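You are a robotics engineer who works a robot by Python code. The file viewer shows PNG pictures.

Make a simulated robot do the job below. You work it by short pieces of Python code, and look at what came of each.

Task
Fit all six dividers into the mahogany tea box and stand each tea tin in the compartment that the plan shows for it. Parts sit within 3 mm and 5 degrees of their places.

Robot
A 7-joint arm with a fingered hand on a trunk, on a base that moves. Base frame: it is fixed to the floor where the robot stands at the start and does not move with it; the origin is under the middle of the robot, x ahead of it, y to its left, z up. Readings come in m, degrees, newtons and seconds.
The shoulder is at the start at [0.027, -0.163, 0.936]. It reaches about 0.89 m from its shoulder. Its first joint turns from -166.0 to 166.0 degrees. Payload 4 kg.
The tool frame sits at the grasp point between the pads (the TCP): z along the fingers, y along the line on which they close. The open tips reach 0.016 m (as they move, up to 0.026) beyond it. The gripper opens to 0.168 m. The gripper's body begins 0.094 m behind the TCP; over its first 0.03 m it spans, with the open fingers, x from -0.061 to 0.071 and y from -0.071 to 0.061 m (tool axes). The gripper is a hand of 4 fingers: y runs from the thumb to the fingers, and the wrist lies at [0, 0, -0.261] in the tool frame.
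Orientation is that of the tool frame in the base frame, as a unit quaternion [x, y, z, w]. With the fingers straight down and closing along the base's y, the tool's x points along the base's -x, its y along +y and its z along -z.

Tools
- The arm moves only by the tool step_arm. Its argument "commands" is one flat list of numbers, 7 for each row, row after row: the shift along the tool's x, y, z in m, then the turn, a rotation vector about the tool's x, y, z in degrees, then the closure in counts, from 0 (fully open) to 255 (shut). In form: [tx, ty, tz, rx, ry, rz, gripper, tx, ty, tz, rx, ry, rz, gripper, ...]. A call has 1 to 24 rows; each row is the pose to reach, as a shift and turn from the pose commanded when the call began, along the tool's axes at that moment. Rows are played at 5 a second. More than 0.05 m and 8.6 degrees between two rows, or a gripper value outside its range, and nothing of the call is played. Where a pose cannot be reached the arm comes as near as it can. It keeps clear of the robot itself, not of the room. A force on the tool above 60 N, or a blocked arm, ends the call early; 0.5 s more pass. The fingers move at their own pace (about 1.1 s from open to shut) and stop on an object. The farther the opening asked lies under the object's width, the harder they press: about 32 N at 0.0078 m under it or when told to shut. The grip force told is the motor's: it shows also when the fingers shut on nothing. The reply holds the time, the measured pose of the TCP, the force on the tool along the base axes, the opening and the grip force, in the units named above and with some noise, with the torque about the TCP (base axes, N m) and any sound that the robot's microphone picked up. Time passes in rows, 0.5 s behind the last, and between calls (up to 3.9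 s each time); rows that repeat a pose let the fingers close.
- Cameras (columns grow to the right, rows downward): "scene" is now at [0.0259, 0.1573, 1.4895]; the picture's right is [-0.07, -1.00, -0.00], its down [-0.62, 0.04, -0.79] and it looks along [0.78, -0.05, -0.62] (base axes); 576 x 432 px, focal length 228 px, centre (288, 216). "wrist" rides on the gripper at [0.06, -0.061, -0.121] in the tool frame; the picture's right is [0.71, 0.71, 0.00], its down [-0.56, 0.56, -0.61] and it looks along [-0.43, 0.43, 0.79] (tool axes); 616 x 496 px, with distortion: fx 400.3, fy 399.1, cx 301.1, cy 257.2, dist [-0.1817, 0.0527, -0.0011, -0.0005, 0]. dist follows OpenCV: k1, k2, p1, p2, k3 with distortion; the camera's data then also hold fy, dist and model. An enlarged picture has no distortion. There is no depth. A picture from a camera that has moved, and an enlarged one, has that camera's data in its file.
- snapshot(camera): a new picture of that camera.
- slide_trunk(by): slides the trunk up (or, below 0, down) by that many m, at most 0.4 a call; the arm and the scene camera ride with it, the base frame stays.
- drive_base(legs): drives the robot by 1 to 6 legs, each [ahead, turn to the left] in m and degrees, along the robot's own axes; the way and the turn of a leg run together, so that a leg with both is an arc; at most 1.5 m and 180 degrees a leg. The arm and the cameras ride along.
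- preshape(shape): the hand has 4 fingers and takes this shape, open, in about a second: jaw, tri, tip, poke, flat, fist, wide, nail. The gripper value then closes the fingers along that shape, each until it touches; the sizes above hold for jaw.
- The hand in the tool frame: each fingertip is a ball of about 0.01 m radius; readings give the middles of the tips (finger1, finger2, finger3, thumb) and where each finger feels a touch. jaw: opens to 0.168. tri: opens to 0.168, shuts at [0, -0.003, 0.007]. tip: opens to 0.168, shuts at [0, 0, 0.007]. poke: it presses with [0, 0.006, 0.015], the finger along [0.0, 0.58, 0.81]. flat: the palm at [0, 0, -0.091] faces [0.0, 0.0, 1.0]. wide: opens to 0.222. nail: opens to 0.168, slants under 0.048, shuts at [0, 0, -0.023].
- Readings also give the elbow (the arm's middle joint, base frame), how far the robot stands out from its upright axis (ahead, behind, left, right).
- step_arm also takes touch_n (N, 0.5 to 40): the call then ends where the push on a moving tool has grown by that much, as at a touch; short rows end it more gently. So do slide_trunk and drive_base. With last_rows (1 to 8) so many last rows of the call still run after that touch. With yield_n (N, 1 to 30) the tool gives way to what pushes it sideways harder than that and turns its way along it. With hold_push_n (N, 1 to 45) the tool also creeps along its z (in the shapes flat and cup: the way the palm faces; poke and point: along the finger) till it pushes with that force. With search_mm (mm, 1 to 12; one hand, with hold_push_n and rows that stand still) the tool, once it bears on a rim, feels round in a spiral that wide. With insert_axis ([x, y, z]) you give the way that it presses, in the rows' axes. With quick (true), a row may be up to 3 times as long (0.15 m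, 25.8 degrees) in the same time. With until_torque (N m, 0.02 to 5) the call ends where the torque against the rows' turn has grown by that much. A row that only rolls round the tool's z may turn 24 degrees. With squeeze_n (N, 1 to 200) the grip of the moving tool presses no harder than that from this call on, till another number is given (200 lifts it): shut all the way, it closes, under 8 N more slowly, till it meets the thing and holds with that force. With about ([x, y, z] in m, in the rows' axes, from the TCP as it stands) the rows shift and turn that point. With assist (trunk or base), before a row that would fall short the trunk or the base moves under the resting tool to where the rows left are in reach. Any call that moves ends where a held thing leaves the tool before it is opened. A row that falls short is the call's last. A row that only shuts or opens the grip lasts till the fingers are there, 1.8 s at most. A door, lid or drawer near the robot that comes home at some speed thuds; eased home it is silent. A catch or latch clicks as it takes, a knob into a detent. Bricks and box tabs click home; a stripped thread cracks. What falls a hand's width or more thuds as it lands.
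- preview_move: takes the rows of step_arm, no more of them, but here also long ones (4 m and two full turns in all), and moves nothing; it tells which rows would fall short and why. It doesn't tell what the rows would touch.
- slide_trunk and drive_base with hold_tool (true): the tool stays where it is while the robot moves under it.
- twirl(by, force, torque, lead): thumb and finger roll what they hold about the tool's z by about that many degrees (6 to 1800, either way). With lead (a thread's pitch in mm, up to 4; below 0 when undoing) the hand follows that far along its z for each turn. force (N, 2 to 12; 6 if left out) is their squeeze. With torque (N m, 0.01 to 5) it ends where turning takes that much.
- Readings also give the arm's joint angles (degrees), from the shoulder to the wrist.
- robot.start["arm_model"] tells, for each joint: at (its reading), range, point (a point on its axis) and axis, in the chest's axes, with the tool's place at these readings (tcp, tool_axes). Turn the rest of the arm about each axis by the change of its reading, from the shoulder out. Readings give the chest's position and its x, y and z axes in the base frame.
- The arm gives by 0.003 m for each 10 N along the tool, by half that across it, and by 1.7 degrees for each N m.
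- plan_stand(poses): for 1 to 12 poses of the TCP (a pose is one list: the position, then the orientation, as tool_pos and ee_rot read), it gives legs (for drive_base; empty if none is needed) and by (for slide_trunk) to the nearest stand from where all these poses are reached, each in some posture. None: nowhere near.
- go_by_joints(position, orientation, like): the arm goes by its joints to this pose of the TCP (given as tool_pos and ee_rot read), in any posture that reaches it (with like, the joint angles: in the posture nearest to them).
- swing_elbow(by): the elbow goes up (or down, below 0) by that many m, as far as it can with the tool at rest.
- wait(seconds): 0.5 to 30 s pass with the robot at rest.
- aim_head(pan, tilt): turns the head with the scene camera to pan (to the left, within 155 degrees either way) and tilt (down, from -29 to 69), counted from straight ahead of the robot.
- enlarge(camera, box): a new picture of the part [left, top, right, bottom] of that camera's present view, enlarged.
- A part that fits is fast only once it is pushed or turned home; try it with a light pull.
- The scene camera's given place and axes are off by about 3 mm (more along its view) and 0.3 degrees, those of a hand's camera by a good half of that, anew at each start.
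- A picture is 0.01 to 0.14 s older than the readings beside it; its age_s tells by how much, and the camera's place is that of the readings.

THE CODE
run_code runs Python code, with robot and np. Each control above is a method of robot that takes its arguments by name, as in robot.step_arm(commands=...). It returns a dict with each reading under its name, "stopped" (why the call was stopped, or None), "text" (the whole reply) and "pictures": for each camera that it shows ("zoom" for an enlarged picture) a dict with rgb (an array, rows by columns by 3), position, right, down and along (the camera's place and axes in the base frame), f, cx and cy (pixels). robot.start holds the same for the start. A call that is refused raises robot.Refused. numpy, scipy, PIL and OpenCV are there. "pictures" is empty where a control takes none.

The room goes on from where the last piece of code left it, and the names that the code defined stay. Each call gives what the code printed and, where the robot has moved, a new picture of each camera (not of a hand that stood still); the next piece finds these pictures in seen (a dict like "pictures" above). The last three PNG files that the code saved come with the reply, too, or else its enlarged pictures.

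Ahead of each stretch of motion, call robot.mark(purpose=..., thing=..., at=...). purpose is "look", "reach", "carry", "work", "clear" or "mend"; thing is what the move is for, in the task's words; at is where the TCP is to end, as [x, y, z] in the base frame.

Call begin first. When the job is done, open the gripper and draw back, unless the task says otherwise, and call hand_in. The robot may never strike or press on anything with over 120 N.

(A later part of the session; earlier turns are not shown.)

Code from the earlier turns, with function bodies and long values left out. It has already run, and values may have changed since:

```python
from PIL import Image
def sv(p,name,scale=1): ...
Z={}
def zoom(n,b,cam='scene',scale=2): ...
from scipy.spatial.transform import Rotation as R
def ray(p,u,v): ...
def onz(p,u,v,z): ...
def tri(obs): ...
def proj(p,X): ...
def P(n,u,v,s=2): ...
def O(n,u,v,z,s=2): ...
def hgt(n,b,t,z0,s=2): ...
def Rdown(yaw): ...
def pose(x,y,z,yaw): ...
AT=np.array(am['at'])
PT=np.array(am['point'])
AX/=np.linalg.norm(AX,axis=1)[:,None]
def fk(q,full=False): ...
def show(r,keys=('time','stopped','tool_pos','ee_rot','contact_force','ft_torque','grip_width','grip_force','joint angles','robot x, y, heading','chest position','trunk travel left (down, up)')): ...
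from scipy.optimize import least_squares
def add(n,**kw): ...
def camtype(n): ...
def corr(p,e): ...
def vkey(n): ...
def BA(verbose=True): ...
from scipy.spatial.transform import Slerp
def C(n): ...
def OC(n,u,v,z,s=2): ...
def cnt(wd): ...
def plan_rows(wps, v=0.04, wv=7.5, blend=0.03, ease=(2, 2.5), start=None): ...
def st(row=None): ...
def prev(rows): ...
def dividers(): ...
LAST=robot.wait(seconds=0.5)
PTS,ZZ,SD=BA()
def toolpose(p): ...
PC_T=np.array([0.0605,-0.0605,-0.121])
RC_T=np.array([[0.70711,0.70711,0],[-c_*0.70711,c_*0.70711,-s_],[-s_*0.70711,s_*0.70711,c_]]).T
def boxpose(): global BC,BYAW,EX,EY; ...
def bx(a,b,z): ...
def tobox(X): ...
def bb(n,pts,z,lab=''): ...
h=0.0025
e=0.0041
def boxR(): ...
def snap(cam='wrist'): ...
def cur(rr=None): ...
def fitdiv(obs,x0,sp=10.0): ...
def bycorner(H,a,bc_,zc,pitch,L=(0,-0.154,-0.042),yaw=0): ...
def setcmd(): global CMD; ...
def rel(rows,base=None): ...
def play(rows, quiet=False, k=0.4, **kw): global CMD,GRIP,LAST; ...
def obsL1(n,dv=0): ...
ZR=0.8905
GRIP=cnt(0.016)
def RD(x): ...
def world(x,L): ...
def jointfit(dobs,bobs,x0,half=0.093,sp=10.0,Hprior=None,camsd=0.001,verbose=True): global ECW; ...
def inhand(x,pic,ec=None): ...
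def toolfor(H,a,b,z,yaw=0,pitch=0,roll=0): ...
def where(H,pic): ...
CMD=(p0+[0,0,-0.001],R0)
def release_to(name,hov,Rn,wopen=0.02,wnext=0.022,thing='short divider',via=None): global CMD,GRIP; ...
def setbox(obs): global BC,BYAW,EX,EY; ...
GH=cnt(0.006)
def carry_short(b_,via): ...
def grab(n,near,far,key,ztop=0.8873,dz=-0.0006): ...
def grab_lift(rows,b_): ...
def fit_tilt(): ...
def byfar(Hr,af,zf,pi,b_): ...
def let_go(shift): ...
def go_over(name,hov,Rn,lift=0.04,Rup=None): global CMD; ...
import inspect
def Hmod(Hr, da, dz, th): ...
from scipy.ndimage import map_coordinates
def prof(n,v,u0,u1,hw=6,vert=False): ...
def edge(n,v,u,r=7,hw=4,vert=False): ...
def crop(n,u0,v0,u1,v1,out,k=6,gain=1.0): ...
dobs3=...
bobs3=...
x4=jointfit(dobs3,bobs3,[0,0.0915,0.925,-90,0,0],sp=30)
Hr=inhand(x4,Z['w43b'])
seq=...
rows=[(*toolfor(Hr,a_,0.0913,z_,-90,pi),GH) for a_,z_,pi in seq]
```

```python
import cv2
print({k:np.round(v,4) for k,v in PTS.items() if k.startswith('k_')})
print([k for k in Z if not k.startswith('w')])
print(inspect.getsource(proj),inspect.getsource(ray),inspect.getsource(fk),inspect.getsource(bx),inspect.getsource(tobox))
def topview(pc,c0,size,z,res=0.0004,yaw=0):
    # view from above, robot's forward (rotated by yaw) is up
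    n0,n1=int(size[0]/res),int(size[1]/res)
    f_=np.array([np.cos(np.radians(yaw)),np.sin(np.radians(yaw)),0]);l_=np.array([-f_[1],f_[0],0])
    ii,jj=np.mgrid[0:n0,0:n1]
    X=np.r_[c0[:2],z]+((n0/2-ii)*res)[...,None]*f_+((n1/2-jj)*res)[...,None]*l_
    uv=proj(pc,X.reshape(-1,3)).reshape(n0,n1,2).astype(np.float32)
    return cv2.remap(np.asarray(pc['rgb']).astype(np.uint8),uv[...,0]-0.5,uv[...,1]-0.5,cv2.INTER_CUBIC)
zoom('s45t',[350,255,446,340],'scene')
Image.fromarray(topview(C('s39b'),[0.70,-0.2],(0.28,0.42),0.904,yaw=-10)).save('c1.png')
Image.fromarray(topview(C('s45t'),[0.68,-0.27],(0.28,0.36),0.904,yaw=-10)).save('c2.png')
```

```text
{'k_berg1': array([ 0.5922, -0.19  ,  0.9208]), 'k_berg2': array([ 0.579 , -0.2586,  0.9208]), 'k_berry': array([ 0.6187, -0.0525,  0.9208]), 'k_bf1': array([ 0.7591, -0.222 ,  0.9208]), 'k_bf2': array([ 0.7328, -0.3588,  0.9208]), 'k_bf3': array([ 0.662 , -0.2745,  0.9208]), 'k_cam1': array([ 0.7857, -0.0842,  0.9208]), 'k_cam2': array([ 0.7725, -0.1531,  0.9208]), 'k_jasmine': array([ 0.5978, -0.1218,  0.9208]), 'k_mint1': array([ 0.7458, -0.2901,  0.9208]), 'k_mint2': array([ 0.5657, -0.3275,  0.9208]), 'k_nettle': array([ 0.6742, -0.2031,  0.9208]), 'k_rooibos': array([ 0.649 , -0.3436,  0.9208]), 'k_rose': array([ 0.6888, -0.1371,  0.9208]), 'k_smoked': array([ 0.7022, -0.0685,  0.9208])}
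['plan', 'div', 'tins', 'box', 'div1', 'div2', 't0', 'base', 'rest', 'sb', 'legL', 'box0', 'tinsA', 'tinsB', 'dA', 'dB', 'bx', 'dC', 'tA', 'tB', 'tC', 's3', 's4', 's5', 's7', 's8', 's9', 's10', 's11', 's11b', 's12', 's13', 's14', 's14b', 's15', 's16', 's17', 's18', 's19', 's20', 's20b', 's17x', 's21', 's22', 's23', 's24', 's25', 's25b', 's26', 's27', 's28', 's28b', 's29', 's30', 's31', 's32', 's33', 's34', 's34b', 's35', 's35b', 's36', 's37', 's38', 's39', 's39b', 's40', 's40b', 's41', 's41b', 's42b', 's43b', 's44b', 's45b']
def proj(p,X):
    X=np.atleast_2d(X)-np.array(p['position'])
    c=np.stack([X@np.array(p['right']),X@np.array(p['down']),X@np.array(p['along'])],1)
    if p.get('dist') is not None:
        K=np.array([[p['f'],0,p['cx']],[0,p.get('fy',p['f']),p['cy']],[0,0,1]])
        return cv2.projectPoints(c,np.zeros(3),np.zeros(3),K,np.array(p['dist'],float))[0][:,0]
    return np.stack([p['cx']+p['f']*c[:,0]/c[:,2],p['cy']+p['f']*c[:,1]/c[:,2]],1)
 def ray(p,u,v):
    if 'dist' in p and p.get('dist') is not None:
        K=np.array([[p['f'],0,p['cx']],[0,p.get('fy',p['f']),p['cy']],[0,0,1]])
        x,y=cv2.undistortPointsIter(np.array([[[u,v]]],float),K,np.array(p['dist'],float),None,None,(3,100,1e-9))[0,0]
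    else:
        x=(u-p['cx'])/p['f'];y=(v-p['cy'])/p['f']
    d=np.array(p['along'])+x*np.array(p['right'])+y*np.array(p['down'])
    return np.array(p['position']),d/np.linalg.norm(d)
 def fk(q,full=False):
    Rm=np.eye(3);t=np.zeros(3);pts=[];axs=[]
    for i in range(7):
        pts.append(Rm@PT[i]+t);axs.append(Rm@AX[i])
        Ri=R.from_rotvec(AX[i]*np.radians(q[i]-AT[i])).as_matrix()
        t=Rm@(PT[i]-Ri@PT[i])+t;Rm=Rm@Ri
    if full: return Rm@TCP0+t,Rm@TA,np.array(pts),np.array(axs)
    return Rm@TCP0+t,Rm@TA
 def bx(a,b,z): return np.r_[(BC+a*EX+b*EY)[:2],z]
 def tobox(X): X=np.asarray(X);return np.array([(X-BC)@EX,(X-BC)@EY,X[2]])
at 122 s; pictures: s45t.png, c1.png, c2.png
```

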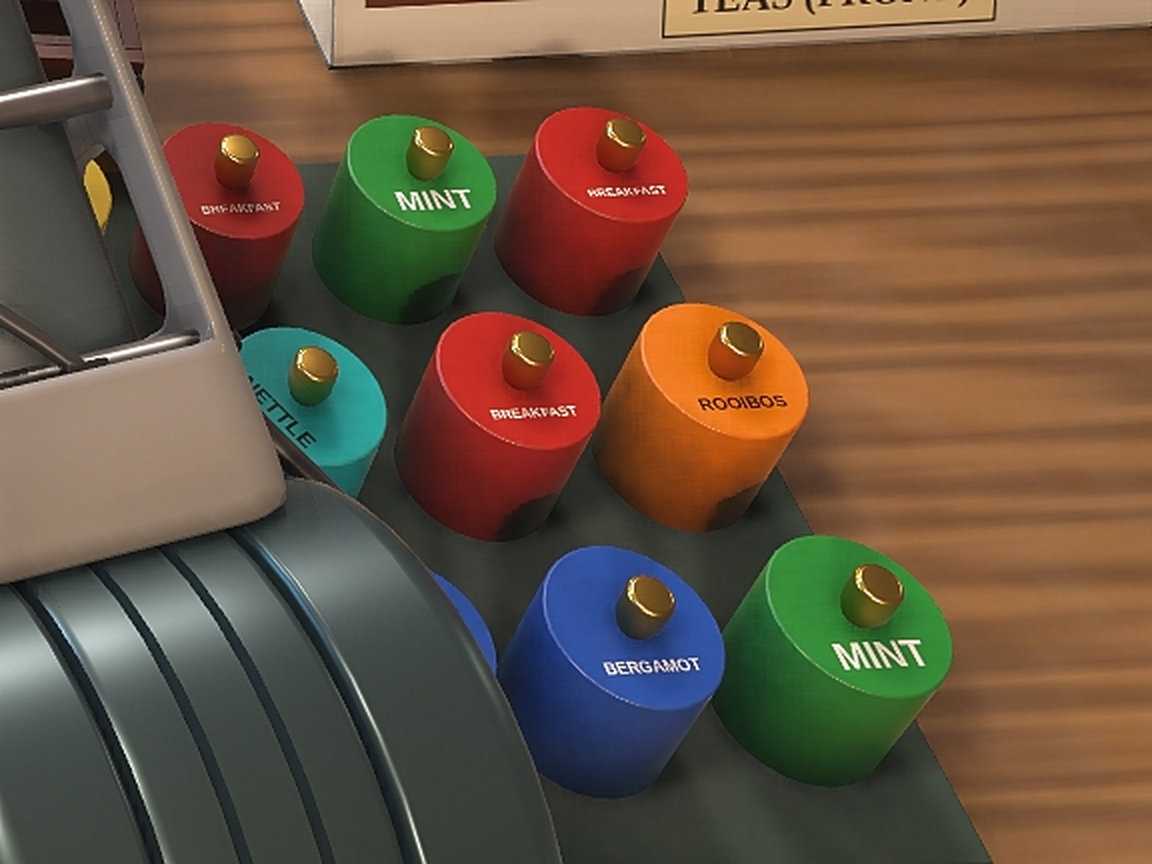

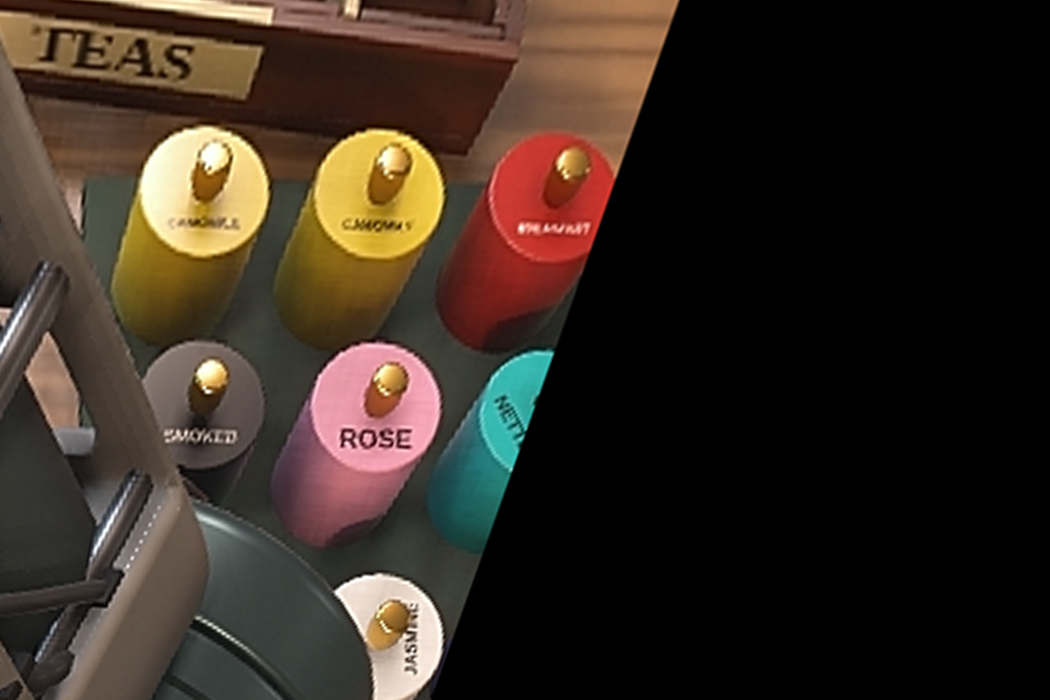

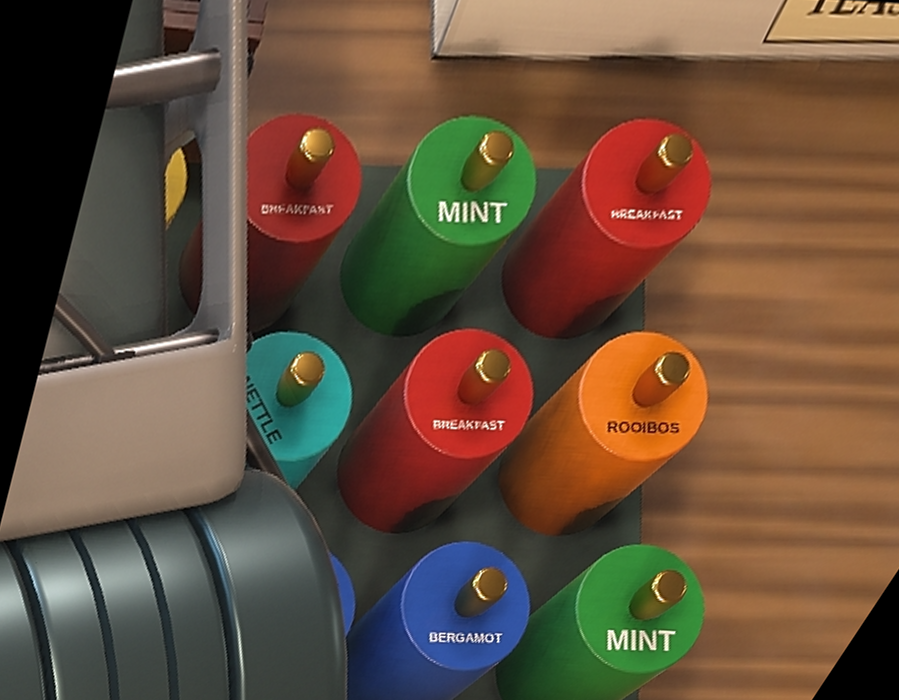

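```python
setcmd()
def Rtin(yaw,lean):
    # label yaw (deg, base), tool leaned so that the fingers point away from the label side
    return R.from_euler('z',yaw,degrees=True)*R.from_euler('y',-lean,degrees=True)*Rdown(-45)
print(Rtin(0,10).apply([0,0,1]),Rtin(0,0).apply(PC_T))
for a_ in [0.061,0,-0.061]:
  for b_ in [0.122,0.061,0,-0.061,-0.122]:
    ok=None
    for ln in [-4,-2,0,2,4,6,8,10,12,14,16]:
        t_=robot.preview_move(commands=rel([(bx(a_,b_,0.974 if a_>0 else 0.978),Rtin(BYAW,ln),GRIP)]))['text']
        if 'every row' in t_: ok=ln;break
    print(a_,b_,np.round(np.linalg.norm(bx(a_,b_,0)[:2]-[0.324,0.009]),3),'min lean',ok)
print(np.round(PT,3),np.round(AX,2),AT)
```

```text
[ 0.1736  0.     -0.9848] [-0.0856  0.      0.121 ]
0.061 0.122 0.743 min lean 10
0.061 0.061 0.728 min lean 6
0.061 0 0.718 min lean 4
0.061 -0.061 0.712 min lean 2
0.061 -0.122 0.712 min lean 2
0 0.122 0.685 min lean -4
0 0.061 0.668 min lean -4
0 0 0.657 min lean -4
0 -0.061 0.651 min lean -4
0 -0.122 0.651 min lean -4
-0.061 0.122 0.627 min lean -4
-0.061 0.061 0.609 min lean -4
-0.061 0 0.597 min lean -4
-0.061 -0.061 0.59 min lean -4
-0.061 -0.122 0.59 min lean -4
[[ 0.06   0.    -0.16 ]
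 [ 0.028 -0.163 -0.08 ]
 [ 0.028 -0.163  0.   ]
 [ 0.003 -0.146  0.263]
 [ 0.178 -0.265  0.3  ]
 [ 0.252 -0.269  0.3  ]
 [ 0.252 -0.269  0.23 ]] [[ 0.    0.   -1.  ]
 [ 0.    0.   -1.  ]
 [ 0.56  0.83 -0.  ]
 [ 0.56  0.83 -0.  ]
 [ 0.   -0.   -1.  ]
 [ 0.05  1.   -0.  ]
 [-0.   -0.   -1.  ]] [101.3  -67.08 -14.31 104.17 -31.22  90.14 -92.99]
at 122 s; pictures: scene, wrist
```

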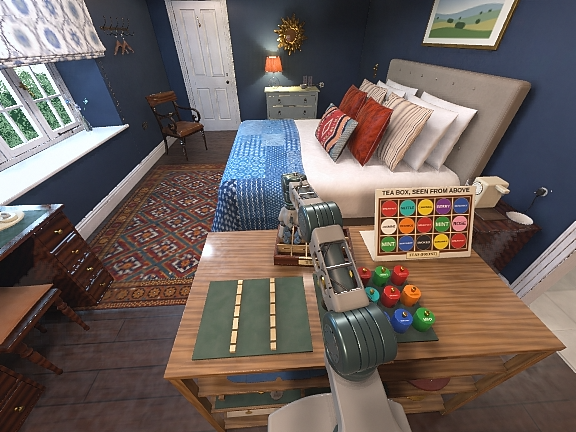

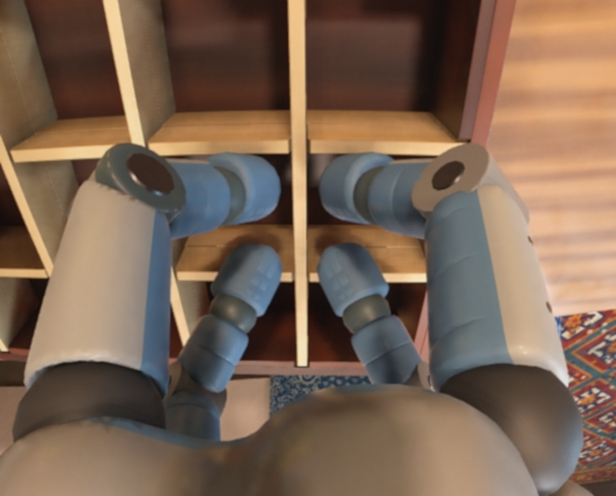

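```python
GO=cnt(0.031)
TY={k[2:]:-10.7 for k in PTS if k.startswith('k_')};TY['nettle']=-74;TY['jasmine']=80
JOB=[('cam1',0.061,0,7.5),('bf1',0.061,0.122,13),('nettle',0.061,0.061,9.5),('berry',0.061,-0.061,6),('berg1',0.061,-0.122,6),
('jasmine',0,0.122,2),('rooibos',0,0.061,0),('bf3',0,0,0),('mint1',0,-0.061,0),('rose',0,-0.122,0),
('mint2',-0.061,0.122,0),('berg2',-0.061,0.061,0),('smoked',-0.061,0,0),('cam2',-0.061,-0.061,0),('bf2',-0.061,-0.122,0)]
NAME={'cam':'camomile','bf':'breakfast','berg':'bergamot'}
def tname(k): k=k.rstrip('123');return NAME.get(k,k)+' tin'
def to_tin(i,zup=0.945,zh=0.946,ztr=0.962):
    k,a_,b_,ln=JOB[i];setcmd();p0,R0=CMD;Rn=Rtin(TY[k],ln);hov=np.r_[PTS['k_'+k][:2],zh]
    d=np.r_[hov[:2]-p0[:2],0];sl=Slerp([0,1],R.concatenate([R0,Rn]))
    wps=[(np.r_[p0[:2],zup],R0,GO,0.02),(np.r_[(p0+0.15*d)[:2],ztr],sl(0.12),GO),(np.r_[(p0+0.92*d)[:2],ztr],sl(0.95),GO),(hov,Rn,GO,0.02)]
    rows=plan_rows(wps,start=CMD,v=0.045,wv=8.2,blend=0.015);rows+=[rows[-1]]
    t_=robot.preview_move(commands=rel(rows))['text']
    if 'every row' not in t_: print(t_);return False
    robot.mark(purpose='reach',thing=tname(k),at=list(np.r_[hov[:2],0.922]))
    play(rows);return True
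to_tin(0)
zoom('w46a',[200,80,400,320],'wrist');zoom('s46',[290,235,380,300],'scene')
```

```text
t=124.4 stop=None p=[ 0.7855 -0.0846  0.9465] F=[0.1, 0.0, 0.2] T=[-0.01, -0.03, 0.01] w=0.0318 gf=0.0 q=[21.6, -32.5, 3.2, 128.2, 2.2, 41.3, -35.3] chest z=1.1056 err mm=[-0.2074 -0.3942  0.4986] deg=[-0.2057 -0.0159  0.0126]
    fingertips: [[0.024, 0.0002, 0.0059], [-0.0004, 0.0249, 0.0059], [-0.0245, 0.0006, 0.0061], [-0.0001, -0.0237, 0.0062]] | joints allow a turn about the tool's z of: [230.0, -140.0]
at 124 s; pictures: scene, wrist, w46a.png, s46.png
```

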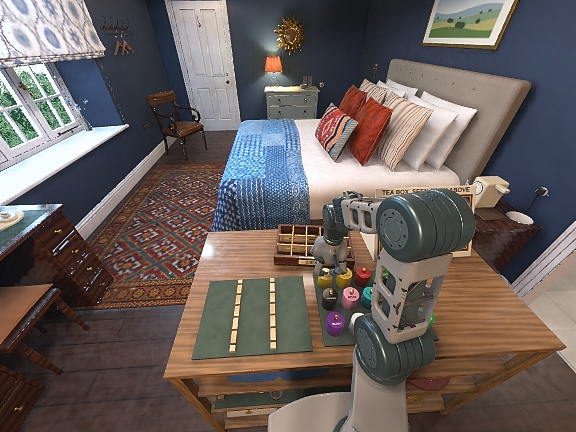

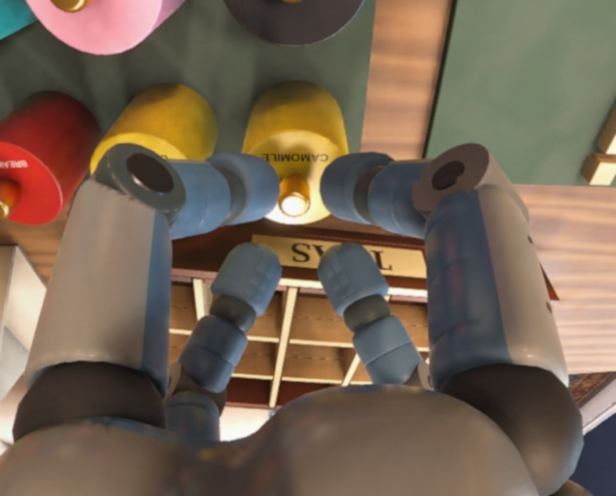

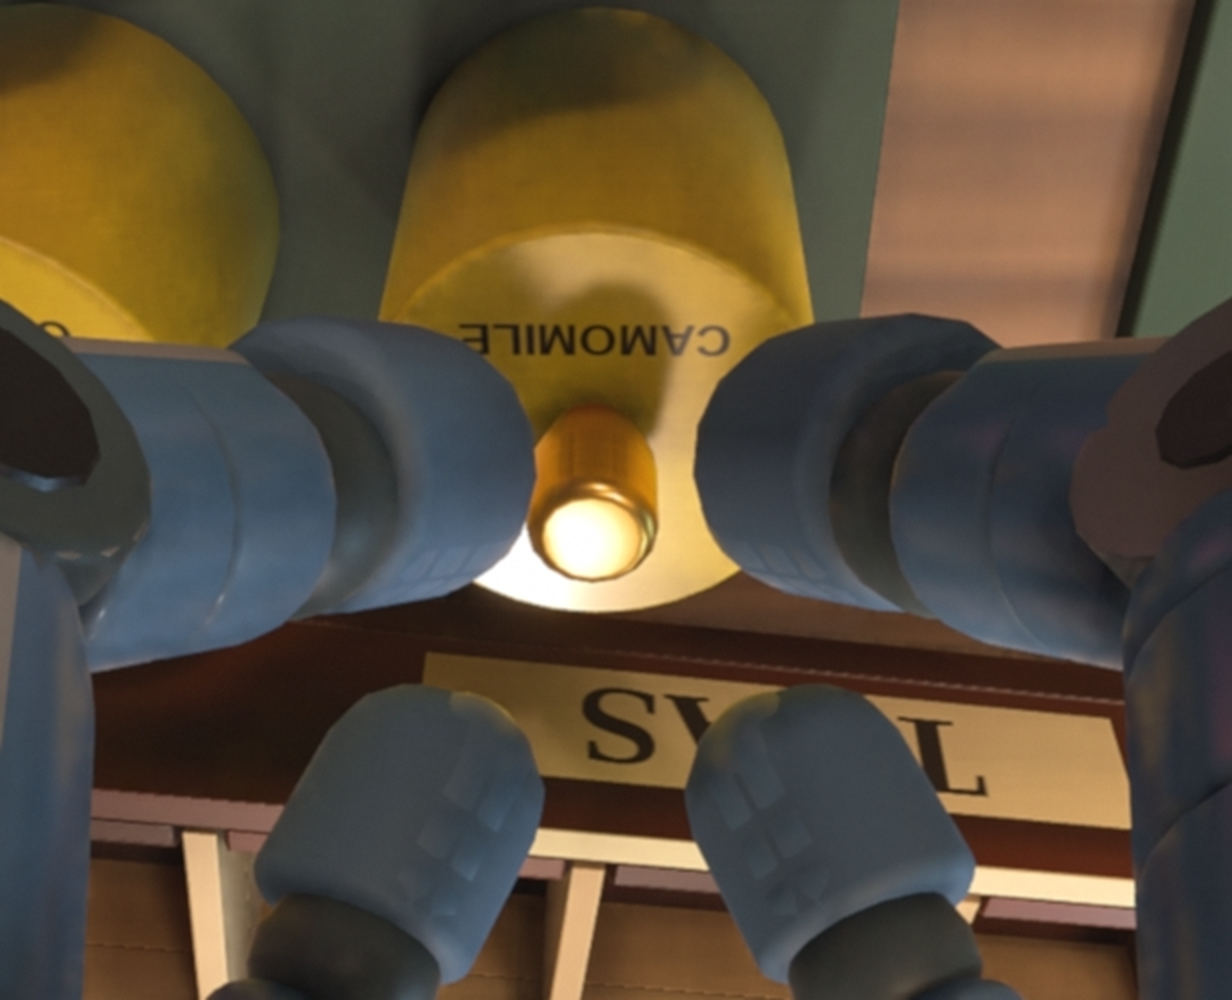

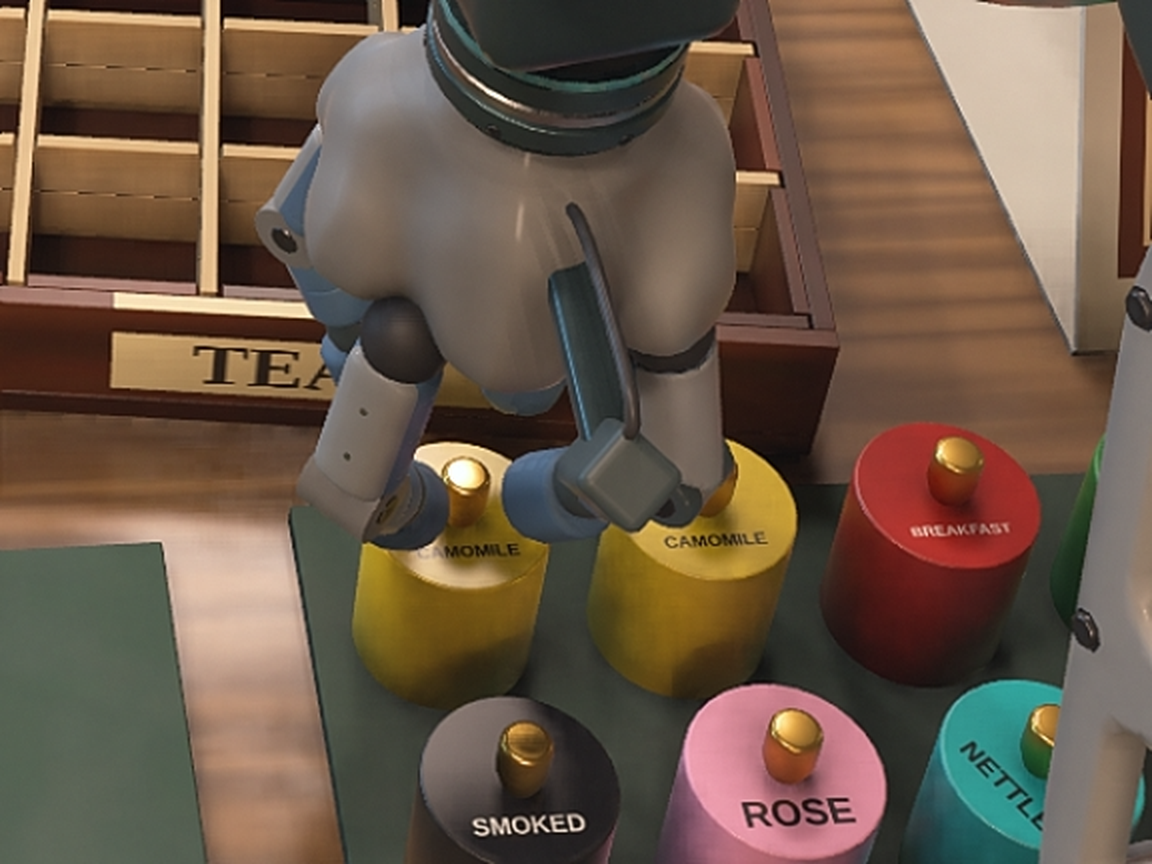

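```python
def r_circ(pc,u,v,c_,ax,r_):
    o_,d_=ray(pc,u/2,v/2);X=o_+d_*((c_-o_)@ax)/(d_@ax);return np.linalg.norm(X-c_)-r_
def r_side(pc,u,v,c_,ax,r_):
    o_,d_=ray(pc,u/2,v/2);nn=np.cross(d_,ax);return abs((c_-o_)@nn)/np.linalg.norm(nn)-r_
pc=C('w46a');UP=np.array([0,0,1.])
def res(y):
    cx,cy,r_,zl,rk,zk=y;o=[]
    for u_,v_ in [(600,222),(595,611),(400,310),(790,320),(475,584),(738,570),(500,242),(700,244)]: o.append(r_circ(pc,u_,v_,np.array([cx,cy,zl]),UP,r_))
    for u_,v_ in [(605,7),(500,41),(700,33)]: o.append(r_circ(pc,u_,v_,np.array([cx,cy,0.845]),UP,r_))
    for u_,v_ in [(380,320),(408,175),(812,320),(790,185)]: o.append(r_side(pc,u_,v_,np.array([cx,cy,zl]),UP,r_))
    for u_,v_ in [(527,520),(658,520)]: o.append(r_side(pc,u_,v_,np.array([cx,cy,zl]),UP,rk))
    o.append(r_circ(pc,595,581,np.array([cx,cy,zk-0.0007]),UP,rk-0.0006))
    return np.array(o)*1000
s_=least_squares(res,[0.786,-0.084,0.026,0.904,0.0068,0.921],x_scale=0.001);print(s_.x,np.round(res(s_.x),2),np.sqrt(np.diag(np.linalg.inv(s_.jac.T@s_.jac)))*0.2*1000)
y_=s_.x
print('knob base r',r_circ(pc,592,406,np.r_[y_[:2],y_[3]],UP,0),'flat top r',r_circ(pc,592,574,np.r_[y_[:2],y_[5]],UP,0),r_circ(pc,592,499,np.r_[y_[:2],y_[5]],UP,0))
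pt,Rt=toolpose(Z['w46a']);print('tool axis px',[np.round(proj(pc,pt+Rt.apply([0,0,z_]))[0]*2) for z_ in (0,0.006,0.03)])
ft=np.array(LAST['fingertips']);print([np.round(proj(pc,pt+Rt.apply(f_))[0]*2) for f_ in ft])
pcs=C('s46')
for nm,cc,pts in [('bf1',None,[(945,422),(855,490),(1041,510),(950,569)]),('rose',None,[(775,684),(683,765),(886,785)])]:
    P_=np.array([onz(pcs,u_/2,v_/2,y_[3])[:2] for u_,v_ in pts]);s2=least_squares(lambda q_:np.linalg.norm(P_-q_[:2],axis=1)-q_[2],[*P_.mean(0),0.025]);print(nm,s2.x,PTS['k_'+nm])
zoom('w46k',[270,165,320,225],'wrist')
```

```text
[ 0.7893 -0.0872  0.0263  0.9021  0.0071  0.9208] [ 0.11 -0.15  0.08 -0.23  0.22 -0.14 -0.31  0.16  0.2  -0.68  0.39  0.02  0.24  0.08 -0.02  0.03 -0.03 -0.  ] [0.1896 0.0788 0.0902 0.3126 0.142  0.3895]
knob base r 0.0042021115166216375 flat top r 0.004898428338974382 0.00514651034384422
tool axis px [array([609., 673.]), array([609., 637.]), array([610., 513.])]
[array([799., 482.]), array([777., 782.]), array([446., 779.]), array([422., 481.])]
bf1 [ 0.7599 -0.2228  0.0263] [ 0.7591 -0.222   0.9208]
rose [ 0.6892 -0.1375  0.0261] [ 0.6888 -0.1371  0.9208]
at 124 s; pictures: w46k.png
```

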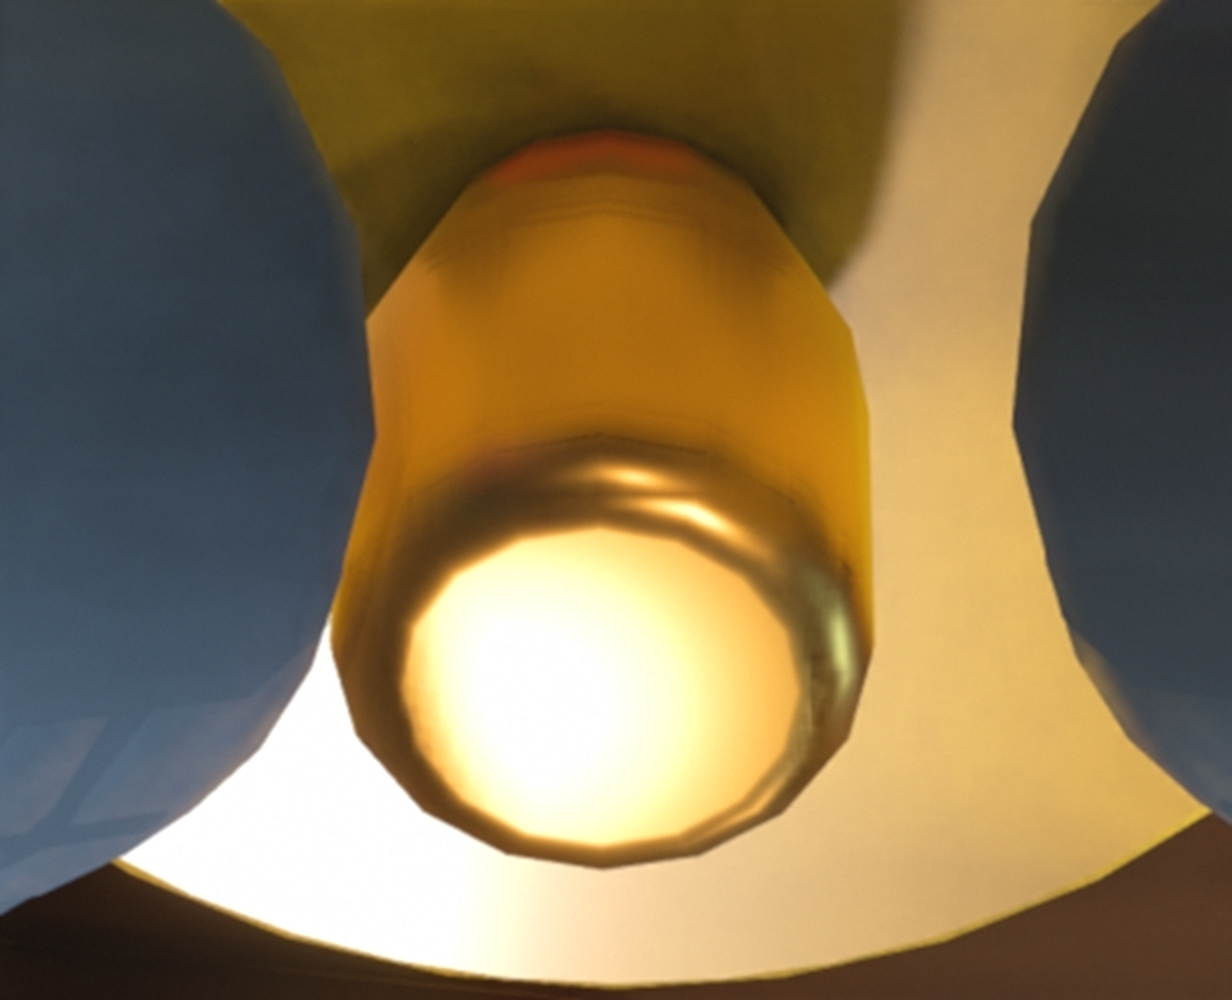

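```python
RT,HT,RK=0.0263,0.0571,0.0071
GK=cnt(0.008)
def grasp_rows(i,xy,yaw,zg=None):
    k,a_,b_,ln=JOB[i];Rg=Rtin(yaw,ln)
    if zg is None: zg=0.9190+0.0115*np.sin(np.radians(ln))
    ax=Rg.apply([0,0,1]);tg=np.r_[xy,zg]-np.r_[ax[:2],0]*0.006
    rows=plan_rows([(tg+[0,0,0.015],Rg,GO),(tg,Rg,GO)],v=0.013,blend=0.005,start=CMD)
    rows+=[(tg,Rg,cnt(0.021)),(tg,Rg,cnt(0.014)),(tg,Rg,GK),(tg,Rg,GK)]
    return rows
setcmd()
rows=grasp_rows(0,np.array([0.7891,-0.0868]),-10.7)
robot.mark(purpose='reach',thing='camomile tin',at=list(rows[-1][0]))
play(rows,squeeze_n=12)
zoom('w47g',[200,80,400,320],'wrist')
ft=np.array(LAST['fingertips'])
if LAST.get('touch') is not None and len(LAST['touch'])>=3:
    robot.mark(purpose='carry',thing='camomile tin',at=list(bx(0.061,0,0.926)))
    p0,R0=CMD
    play(plan_rows([(p0+[0,0,0.012],R0,GK,0.012),(p0+[0,0,0.056],R0,GK,0.03)],blend=0.01,start=CMD))
    zoom('w47a',[200,80,400,320],'wrist');zoom('s47',[290,235,380,300],'scene')
```

```text
t=126.5 stop=None p=[ 0.7864 -0.0863  0.9233] F=[-2.8, -1.3, 9.1] T=[0.01, 0.16, 0.0] w=0.018 gf=11.7 q=[21.8, -31.8, 7.1, 128.8, 1.3, 37.1, -35.5] chest z=1.1069 err mm=[-1.9353  0.3952  2.7828] deg=[0.2408 0.2569 0.0374]
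    mean force: [-3.13, -0.33, 13.34] | fingertips: [[0.014, 0.0003, 0.0048], [0.0, 0.0121, 0.0048], [-0.0132, -0.0001, 0.0045], [0.0008, -0.015, 0.0044]] | touch: [[0.0083, -0.0017, 0.0078], [-0.0002, 0.0055, 0.0048], [-0.0066, 0.0003, 0.0045], [0.0026, -0.0107, 0.0094]] | joints allow a turn about the tool's z of: [230.0, -140.0]
t=127.8 stop=None p=[ 0.7878 -0.0855  0.9771] F=[-0.3, 0.4, -1.2] T=[-0.05, -0.01, 0.01] w=0.0163 gf=12.1 q=[21.6, -31.6, -0.1, 124.8, 1.6, 48.0, -35.9] chest z=1.1075 err mm=[-0.509   1.1925  0.6082] deg=[ 0.2978 -0.1163  0.0895]
    fingertips: [[0.014, 0.0003, 0.0048], [0.0, 0.0121, 0.0048], [-0.0132, -0.0001, 0.0045], [0.0006, -0.0149, 0.0048]] | touch: [[0.0068, 0.0005, 0.0061], [0.0007, 0.0062, 0.0057], [-0.0078, 0.0, 0.0055], [0.0001, -0.0079, 0.0063]] | joints allow a turn about the tool's z of: [220.0, -140.0]
at 128 s; pictures: scene, wrist, w47g.png, w47a.png, s47.png
```

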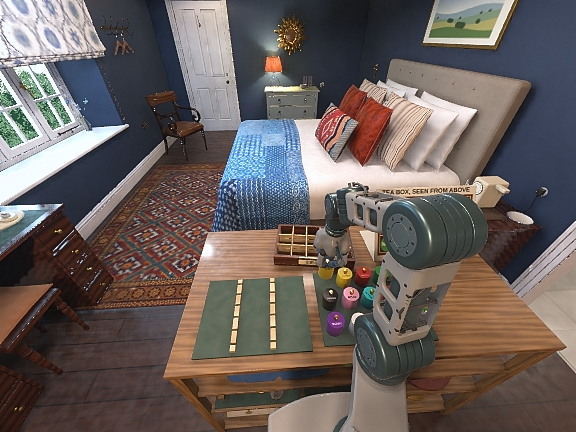

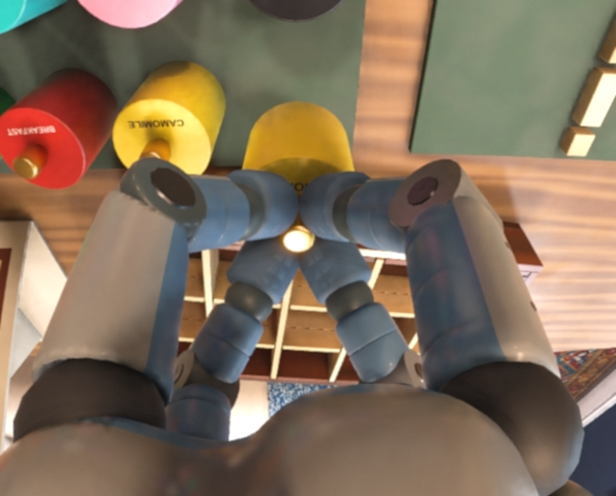

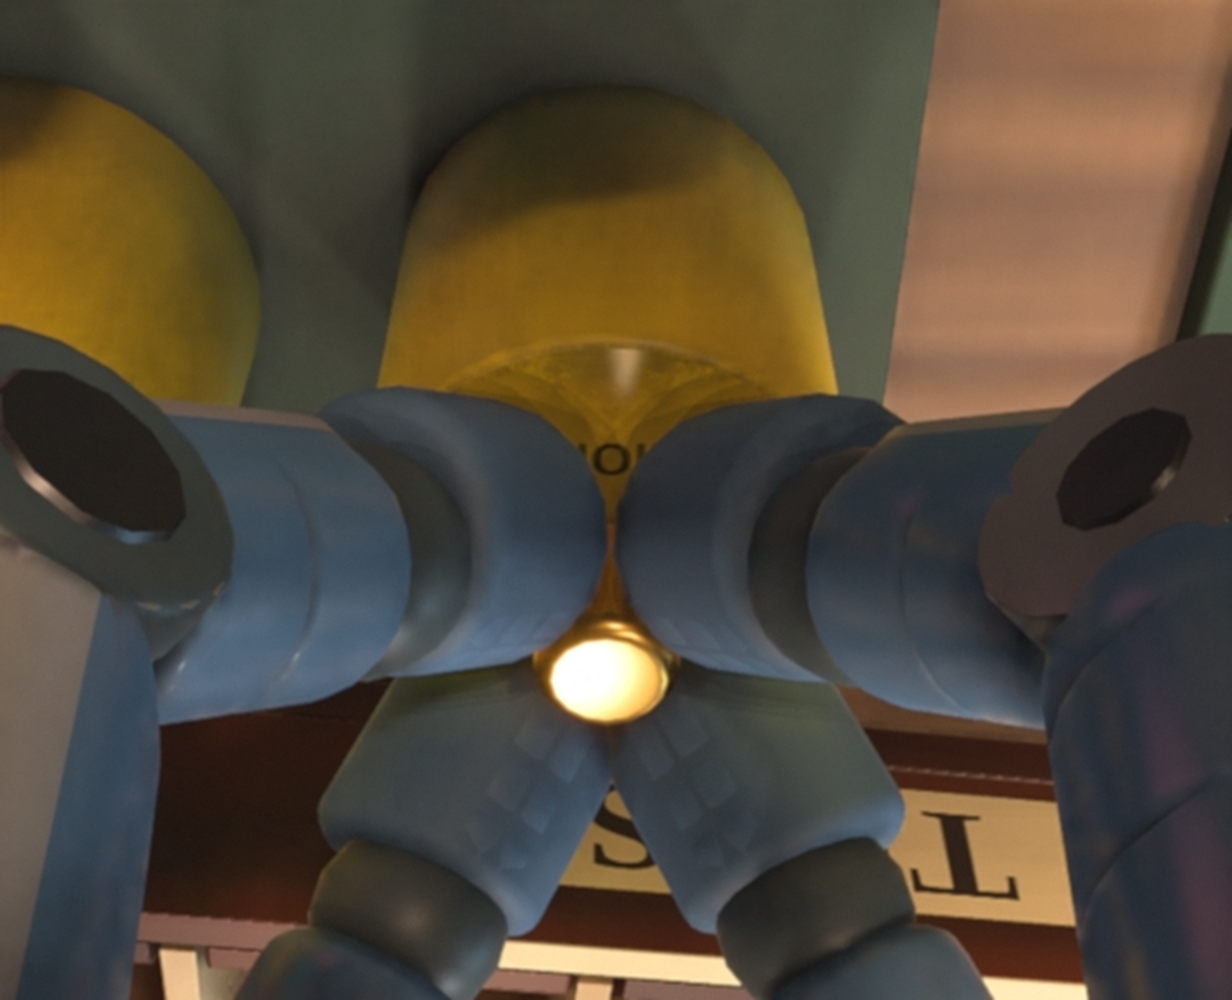

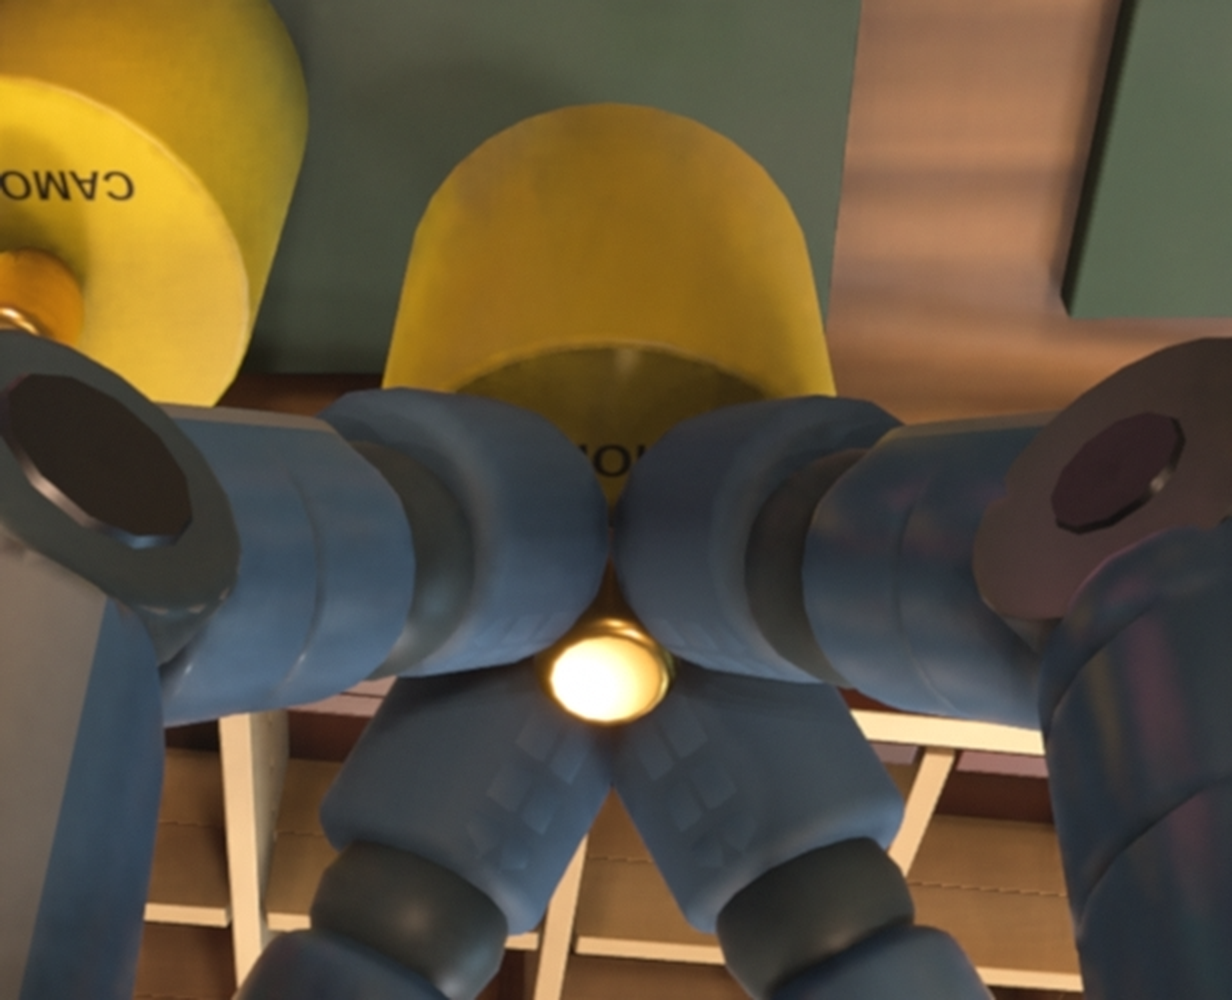

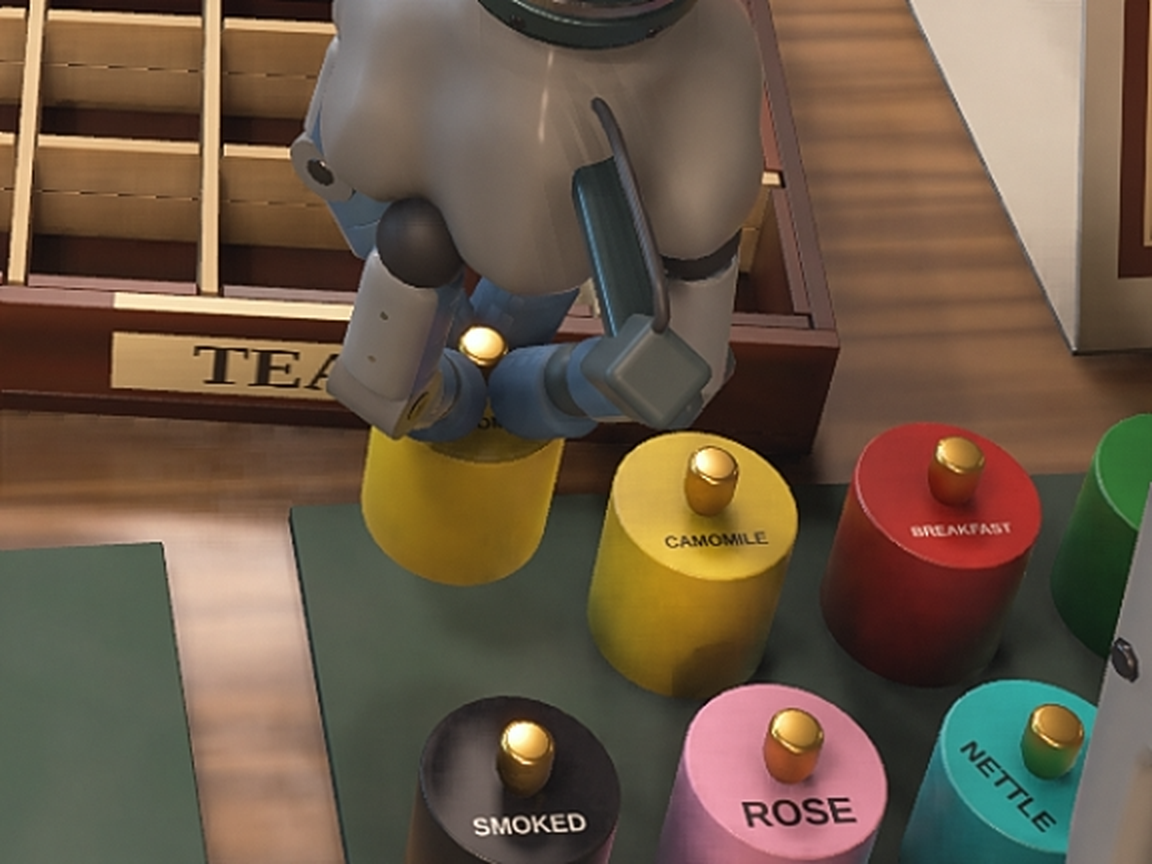

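```python
from scipy.ndimage import gaussian_filter
ZB=[130,0,470,274]
def rawuv(pc,X):
    pt,Rt=toolpose(pc['raw']);q_=(Rt.inv().apply(X-pt)-PC_T)@RC_T
    xy=q_[:,:2]/q_[:,2:];r2=(xy**2).sum(1,keepdims=True);return xy*(1-0.1817*r2+0.0527*r2**2)*400+[301.1,257.2]
def CW(n):
    pc=C(n);pc['raw']=Z[n];return pc
def seek(im,uv,nrm,k,sig):
    # edge place along each normal
    ts=np.arange(-k-2,k+2.01,0.5);tn=np.stack([-nrm[:,1],nrm[:,0]],1);pf=0
    for o_ in (-2,-1,0,1,2):
        P_=uv[:,None]+ts[None,:,None]*nrm[:,None]+o_*tn[:,None]-0.5
        pf=pf+np.stack([map_coordinates(im[...,c_],[P_[...,1],P_[...,0]],order=1,mode='nearest') for c_ in range(3)],-1)/5
    g_=np.linalg.norm(pf[:,3:]-pf[:,:-3],axis=-1);tm=(ts[3:]+ts[:-3])/2
    j=(g_*np.exp(-tm**2/2/sig**2))[:,2:-2].argmax(1)+2;ii=np.arange(len(uv))
    W=np.stack([np.clip(g_[ii,j+d_]-0.5*g_[ii,j],0,None) for d_ in range(-2,3)],1)+1e-9
    t_=(W*np.stack([tm[j+d_] for d_ in range(-2,3)],1)).sum(1)/W.sum(1)
    return uv+t_[:,None]*nrm,g_[ii,j]
def tinpts(pc,y,held):
    c_=y[:3];ax=np.r_[y[3:5],1.];ax/=np.linalg.norm(ax)
    w_=pc['position']-c_;w_=w_-ax*(w_@ax);dist=np.linalg.norm(w_);e1=w_/dist;e2=np.cross(ax,e1);ph=np.arccos(RT/dist)
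    X=[];T=[];K=[]
    def arc(z_,r_,phs,kk):
        for f_ in phs: X.append(c_+ax*z_+r_*(np.cos(f_)*e1+np.sin(f_)*e2));T.append(-np.sin(f_)*e1+np.cos(f_)*e2);K.append(kk)
    arc(0,RT-0.0002,np.linspace(-ph+0.12,ph-0.12,21),0)
    for s_ in (-1,1):
        for z_ in np.linspace(0.004,0.04 if held else 0.042,8): X.append(c_+ax*z_+RT*(np.cos(ph)*e1+s_*np.sin(ph)*e2));T.append(ax);K.append(1)
    arc(HT,RT,np.linspace(-0.5,0.5,9) if held else np.linspace(-0.8,0.8,13),2)
    if not held: arc(HT,RT,np.pi+np.linspace(-0.3,0.3,7),3)
    arc(HT+0.0180,RK-0.0006,np.pi+np.linspace(-0.7,0.7,7),4)
    return np.array(X),np.array(T),np.array(K)
def prep(n): return gaussian_filter(np.sqrt(np.asarray(Z[n]['rgb']).astype(float)+4)*16,[0.6,0.6,0])
def uvn(pc,X,T):
    uv=proj(pc,X);d_=proj(pc,X+T*1e-4)-uv;d_/=np.linalg.norm(d_,axis=1,keepdims=True);return uv,np.stack([-d_[:,1],d_[:,0]],1)
def fittin(n,y0,held,sp=None):
    pc=CW(n);im=prep(n);y=np.array(y0,float);ppm=pc['f']/0.17/1000
    pt,Rt=toolpose(Z[n])
    def score(y):
        X,T,K=tinpts(pc,y,held);uv,nr=uvn(pc,X,T);_,g_=seek(im,uv,nr,1,2);return np.minimum(g_,25).sum()
    # coarse search
    best=(-1,y);e1=Rt.apply([0.7071,-0.7071,0]);e1[2]=0;e1/=np.linalg.norm(e1);e2=np.cross(UP,e1);L=0.07
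    for d1 in np.arange(-6,6.1,1.0)/1000:
        for d2 in np.arange(-5,5.1,1.0)/1000:
            d_=d1*e1+d2*e2;yy=y+(np.r_[d_,-d_[:2]/L] if held else np.r_[d_,0,0]);sc_=score(yy)
            if sc_>best[0]: best=(sc_,yy)
    y=best[1]
    for kk in (2.0,1.3,0.8,0.6):
        X,T,K=tinpts(pc,y,held);uv,nr=uvn(pc,X,T);ob,g_=seek(im,uv,nr,np.ceil(kk*ppm*1.5),kk*ppm);wt=np.minimum(g_/12,1)*np.where(K==2,0.6,1)*np.where(K==4,0.7,1)
        def res(yy):
            X,_,_=tinpts(pc,yy,held);r_=((proj(pc,X)-ob)*nr).sum(1)/ppm/0.2*wt
            if held:
                ax=np.r_[yy[3:5],1.];ax/=np.linalg.norm(ax);kt=Rt.inv().apply(yy[:3]+ax*(HT+0.0187)-pt)
                return np.r_[r_,(kt-KT0)/[0.0008,0.0008,0.002]]
            return np.r_[r_,yy[3:5]/0.001,(yy[2]-0.845)/0.0007]
        s_=least_squares(res,y,x_scale=[.001]*3+[.01]*2,loss='soft_l1');y=s_.x
    r_=res(y)[:len(K)]*0.2
    return y,dict(ob=ob,uv=proj(pc,tinpts(pc,y,held)[0]),rms=[round(float(np.sqrt(np.mean(r_[K==k_]**2))),2) for k_ in sorted(set(K))],wt=wt)
def overlay(n,sets,out,k=2,cropv=None):
    im=cv2.resize(np.asarray(Z[n]['rgb']).astype(np.uint8),None,fx=k,fy=k,interpolation=cv2.INTER_CUBIC)
    for pts,col in sets:
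        for u_,v_ in pts: cv2.circle(im,(int(u_*k*16-8),int(v_*k*16-8)),28,col,-1,cv2.LINE_AA,4)
    if cropv: im=im[cropv[0]:cropv[1],cropv[2]:cropv[3]]
    Image.fromarray(im).save(out)
def tin_tool(n,y):
    pt,Rt=toolpose(Z[n]);ax=np.r_[y[3:5],1.];ax/=np.linalg.norm(ax);return Rt.inv().apply(y[:3]-pt),Rt.inv().apply(ax)
def tin_guess(n,ln):
    pt,Rt=toolpose(Z[n]);ax=(Rt*Rtin(0,ln).inv()).apply(UP);return np.r_[pt+Rt.apply(KT0)-ax*(HT+0.0187),ax[:2]/ax[2]]
KT0=np.array([0,0,0.])
y,inf=fittin('w46a',[0.7857,-0.0842,0.845,0,0],False);print(y,inf['rms'])
for n_ in ['w47g','w47a']:
    y,inf=fittin(n_,tin_guess(n_,7.5),True);cb,axt=tin_tool(n_,y);print(n_,y,np.degrees(y[3:]),inf['rms'],'knob top in tool',(cb+axt*(HT+0.0187))*1000,'bottom',cb*1000)
overlay('w47a',[(inf['ob'],(255,0,0)),(inf['uv'],(0,255,255))],'c1.png',cropv=(50,780,300,920))
pcs=C('s47');X,T,K=tinpts(pcs,y,True);overlay('s47',[(proj(pcs,X),(0,255,255))],'c2.png',cropv=(280,640,300,640))
```

```text
[ 0.7885 -0.087   0.8462  0.0006 -0.0004] [0.07, 0.08, 0.16, 0.07, 0.02]
w47g [ 0.7895 -0.087   0.8454 -0.0056 -0.0001] [-0.3235 -0.0041] [0.09, 0.06, 0.18, 0.16] knob top in tool [-1.9245  1.5946  2.4311] bottom [ 4.3844 -4.9484 77.6842]
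w47a [ 0.7944 -0.0865  0.8983 -0.0317  0.0041] [-1.8135  0.2337] [0.1, 0.17, 0.25, 0.37] knob top in tool [-2.6614  2.7446  3.632 ] bottom [ 2.4976 -2.807  79.0522]
at 128 s; pictures: c1.png, c2.png
```

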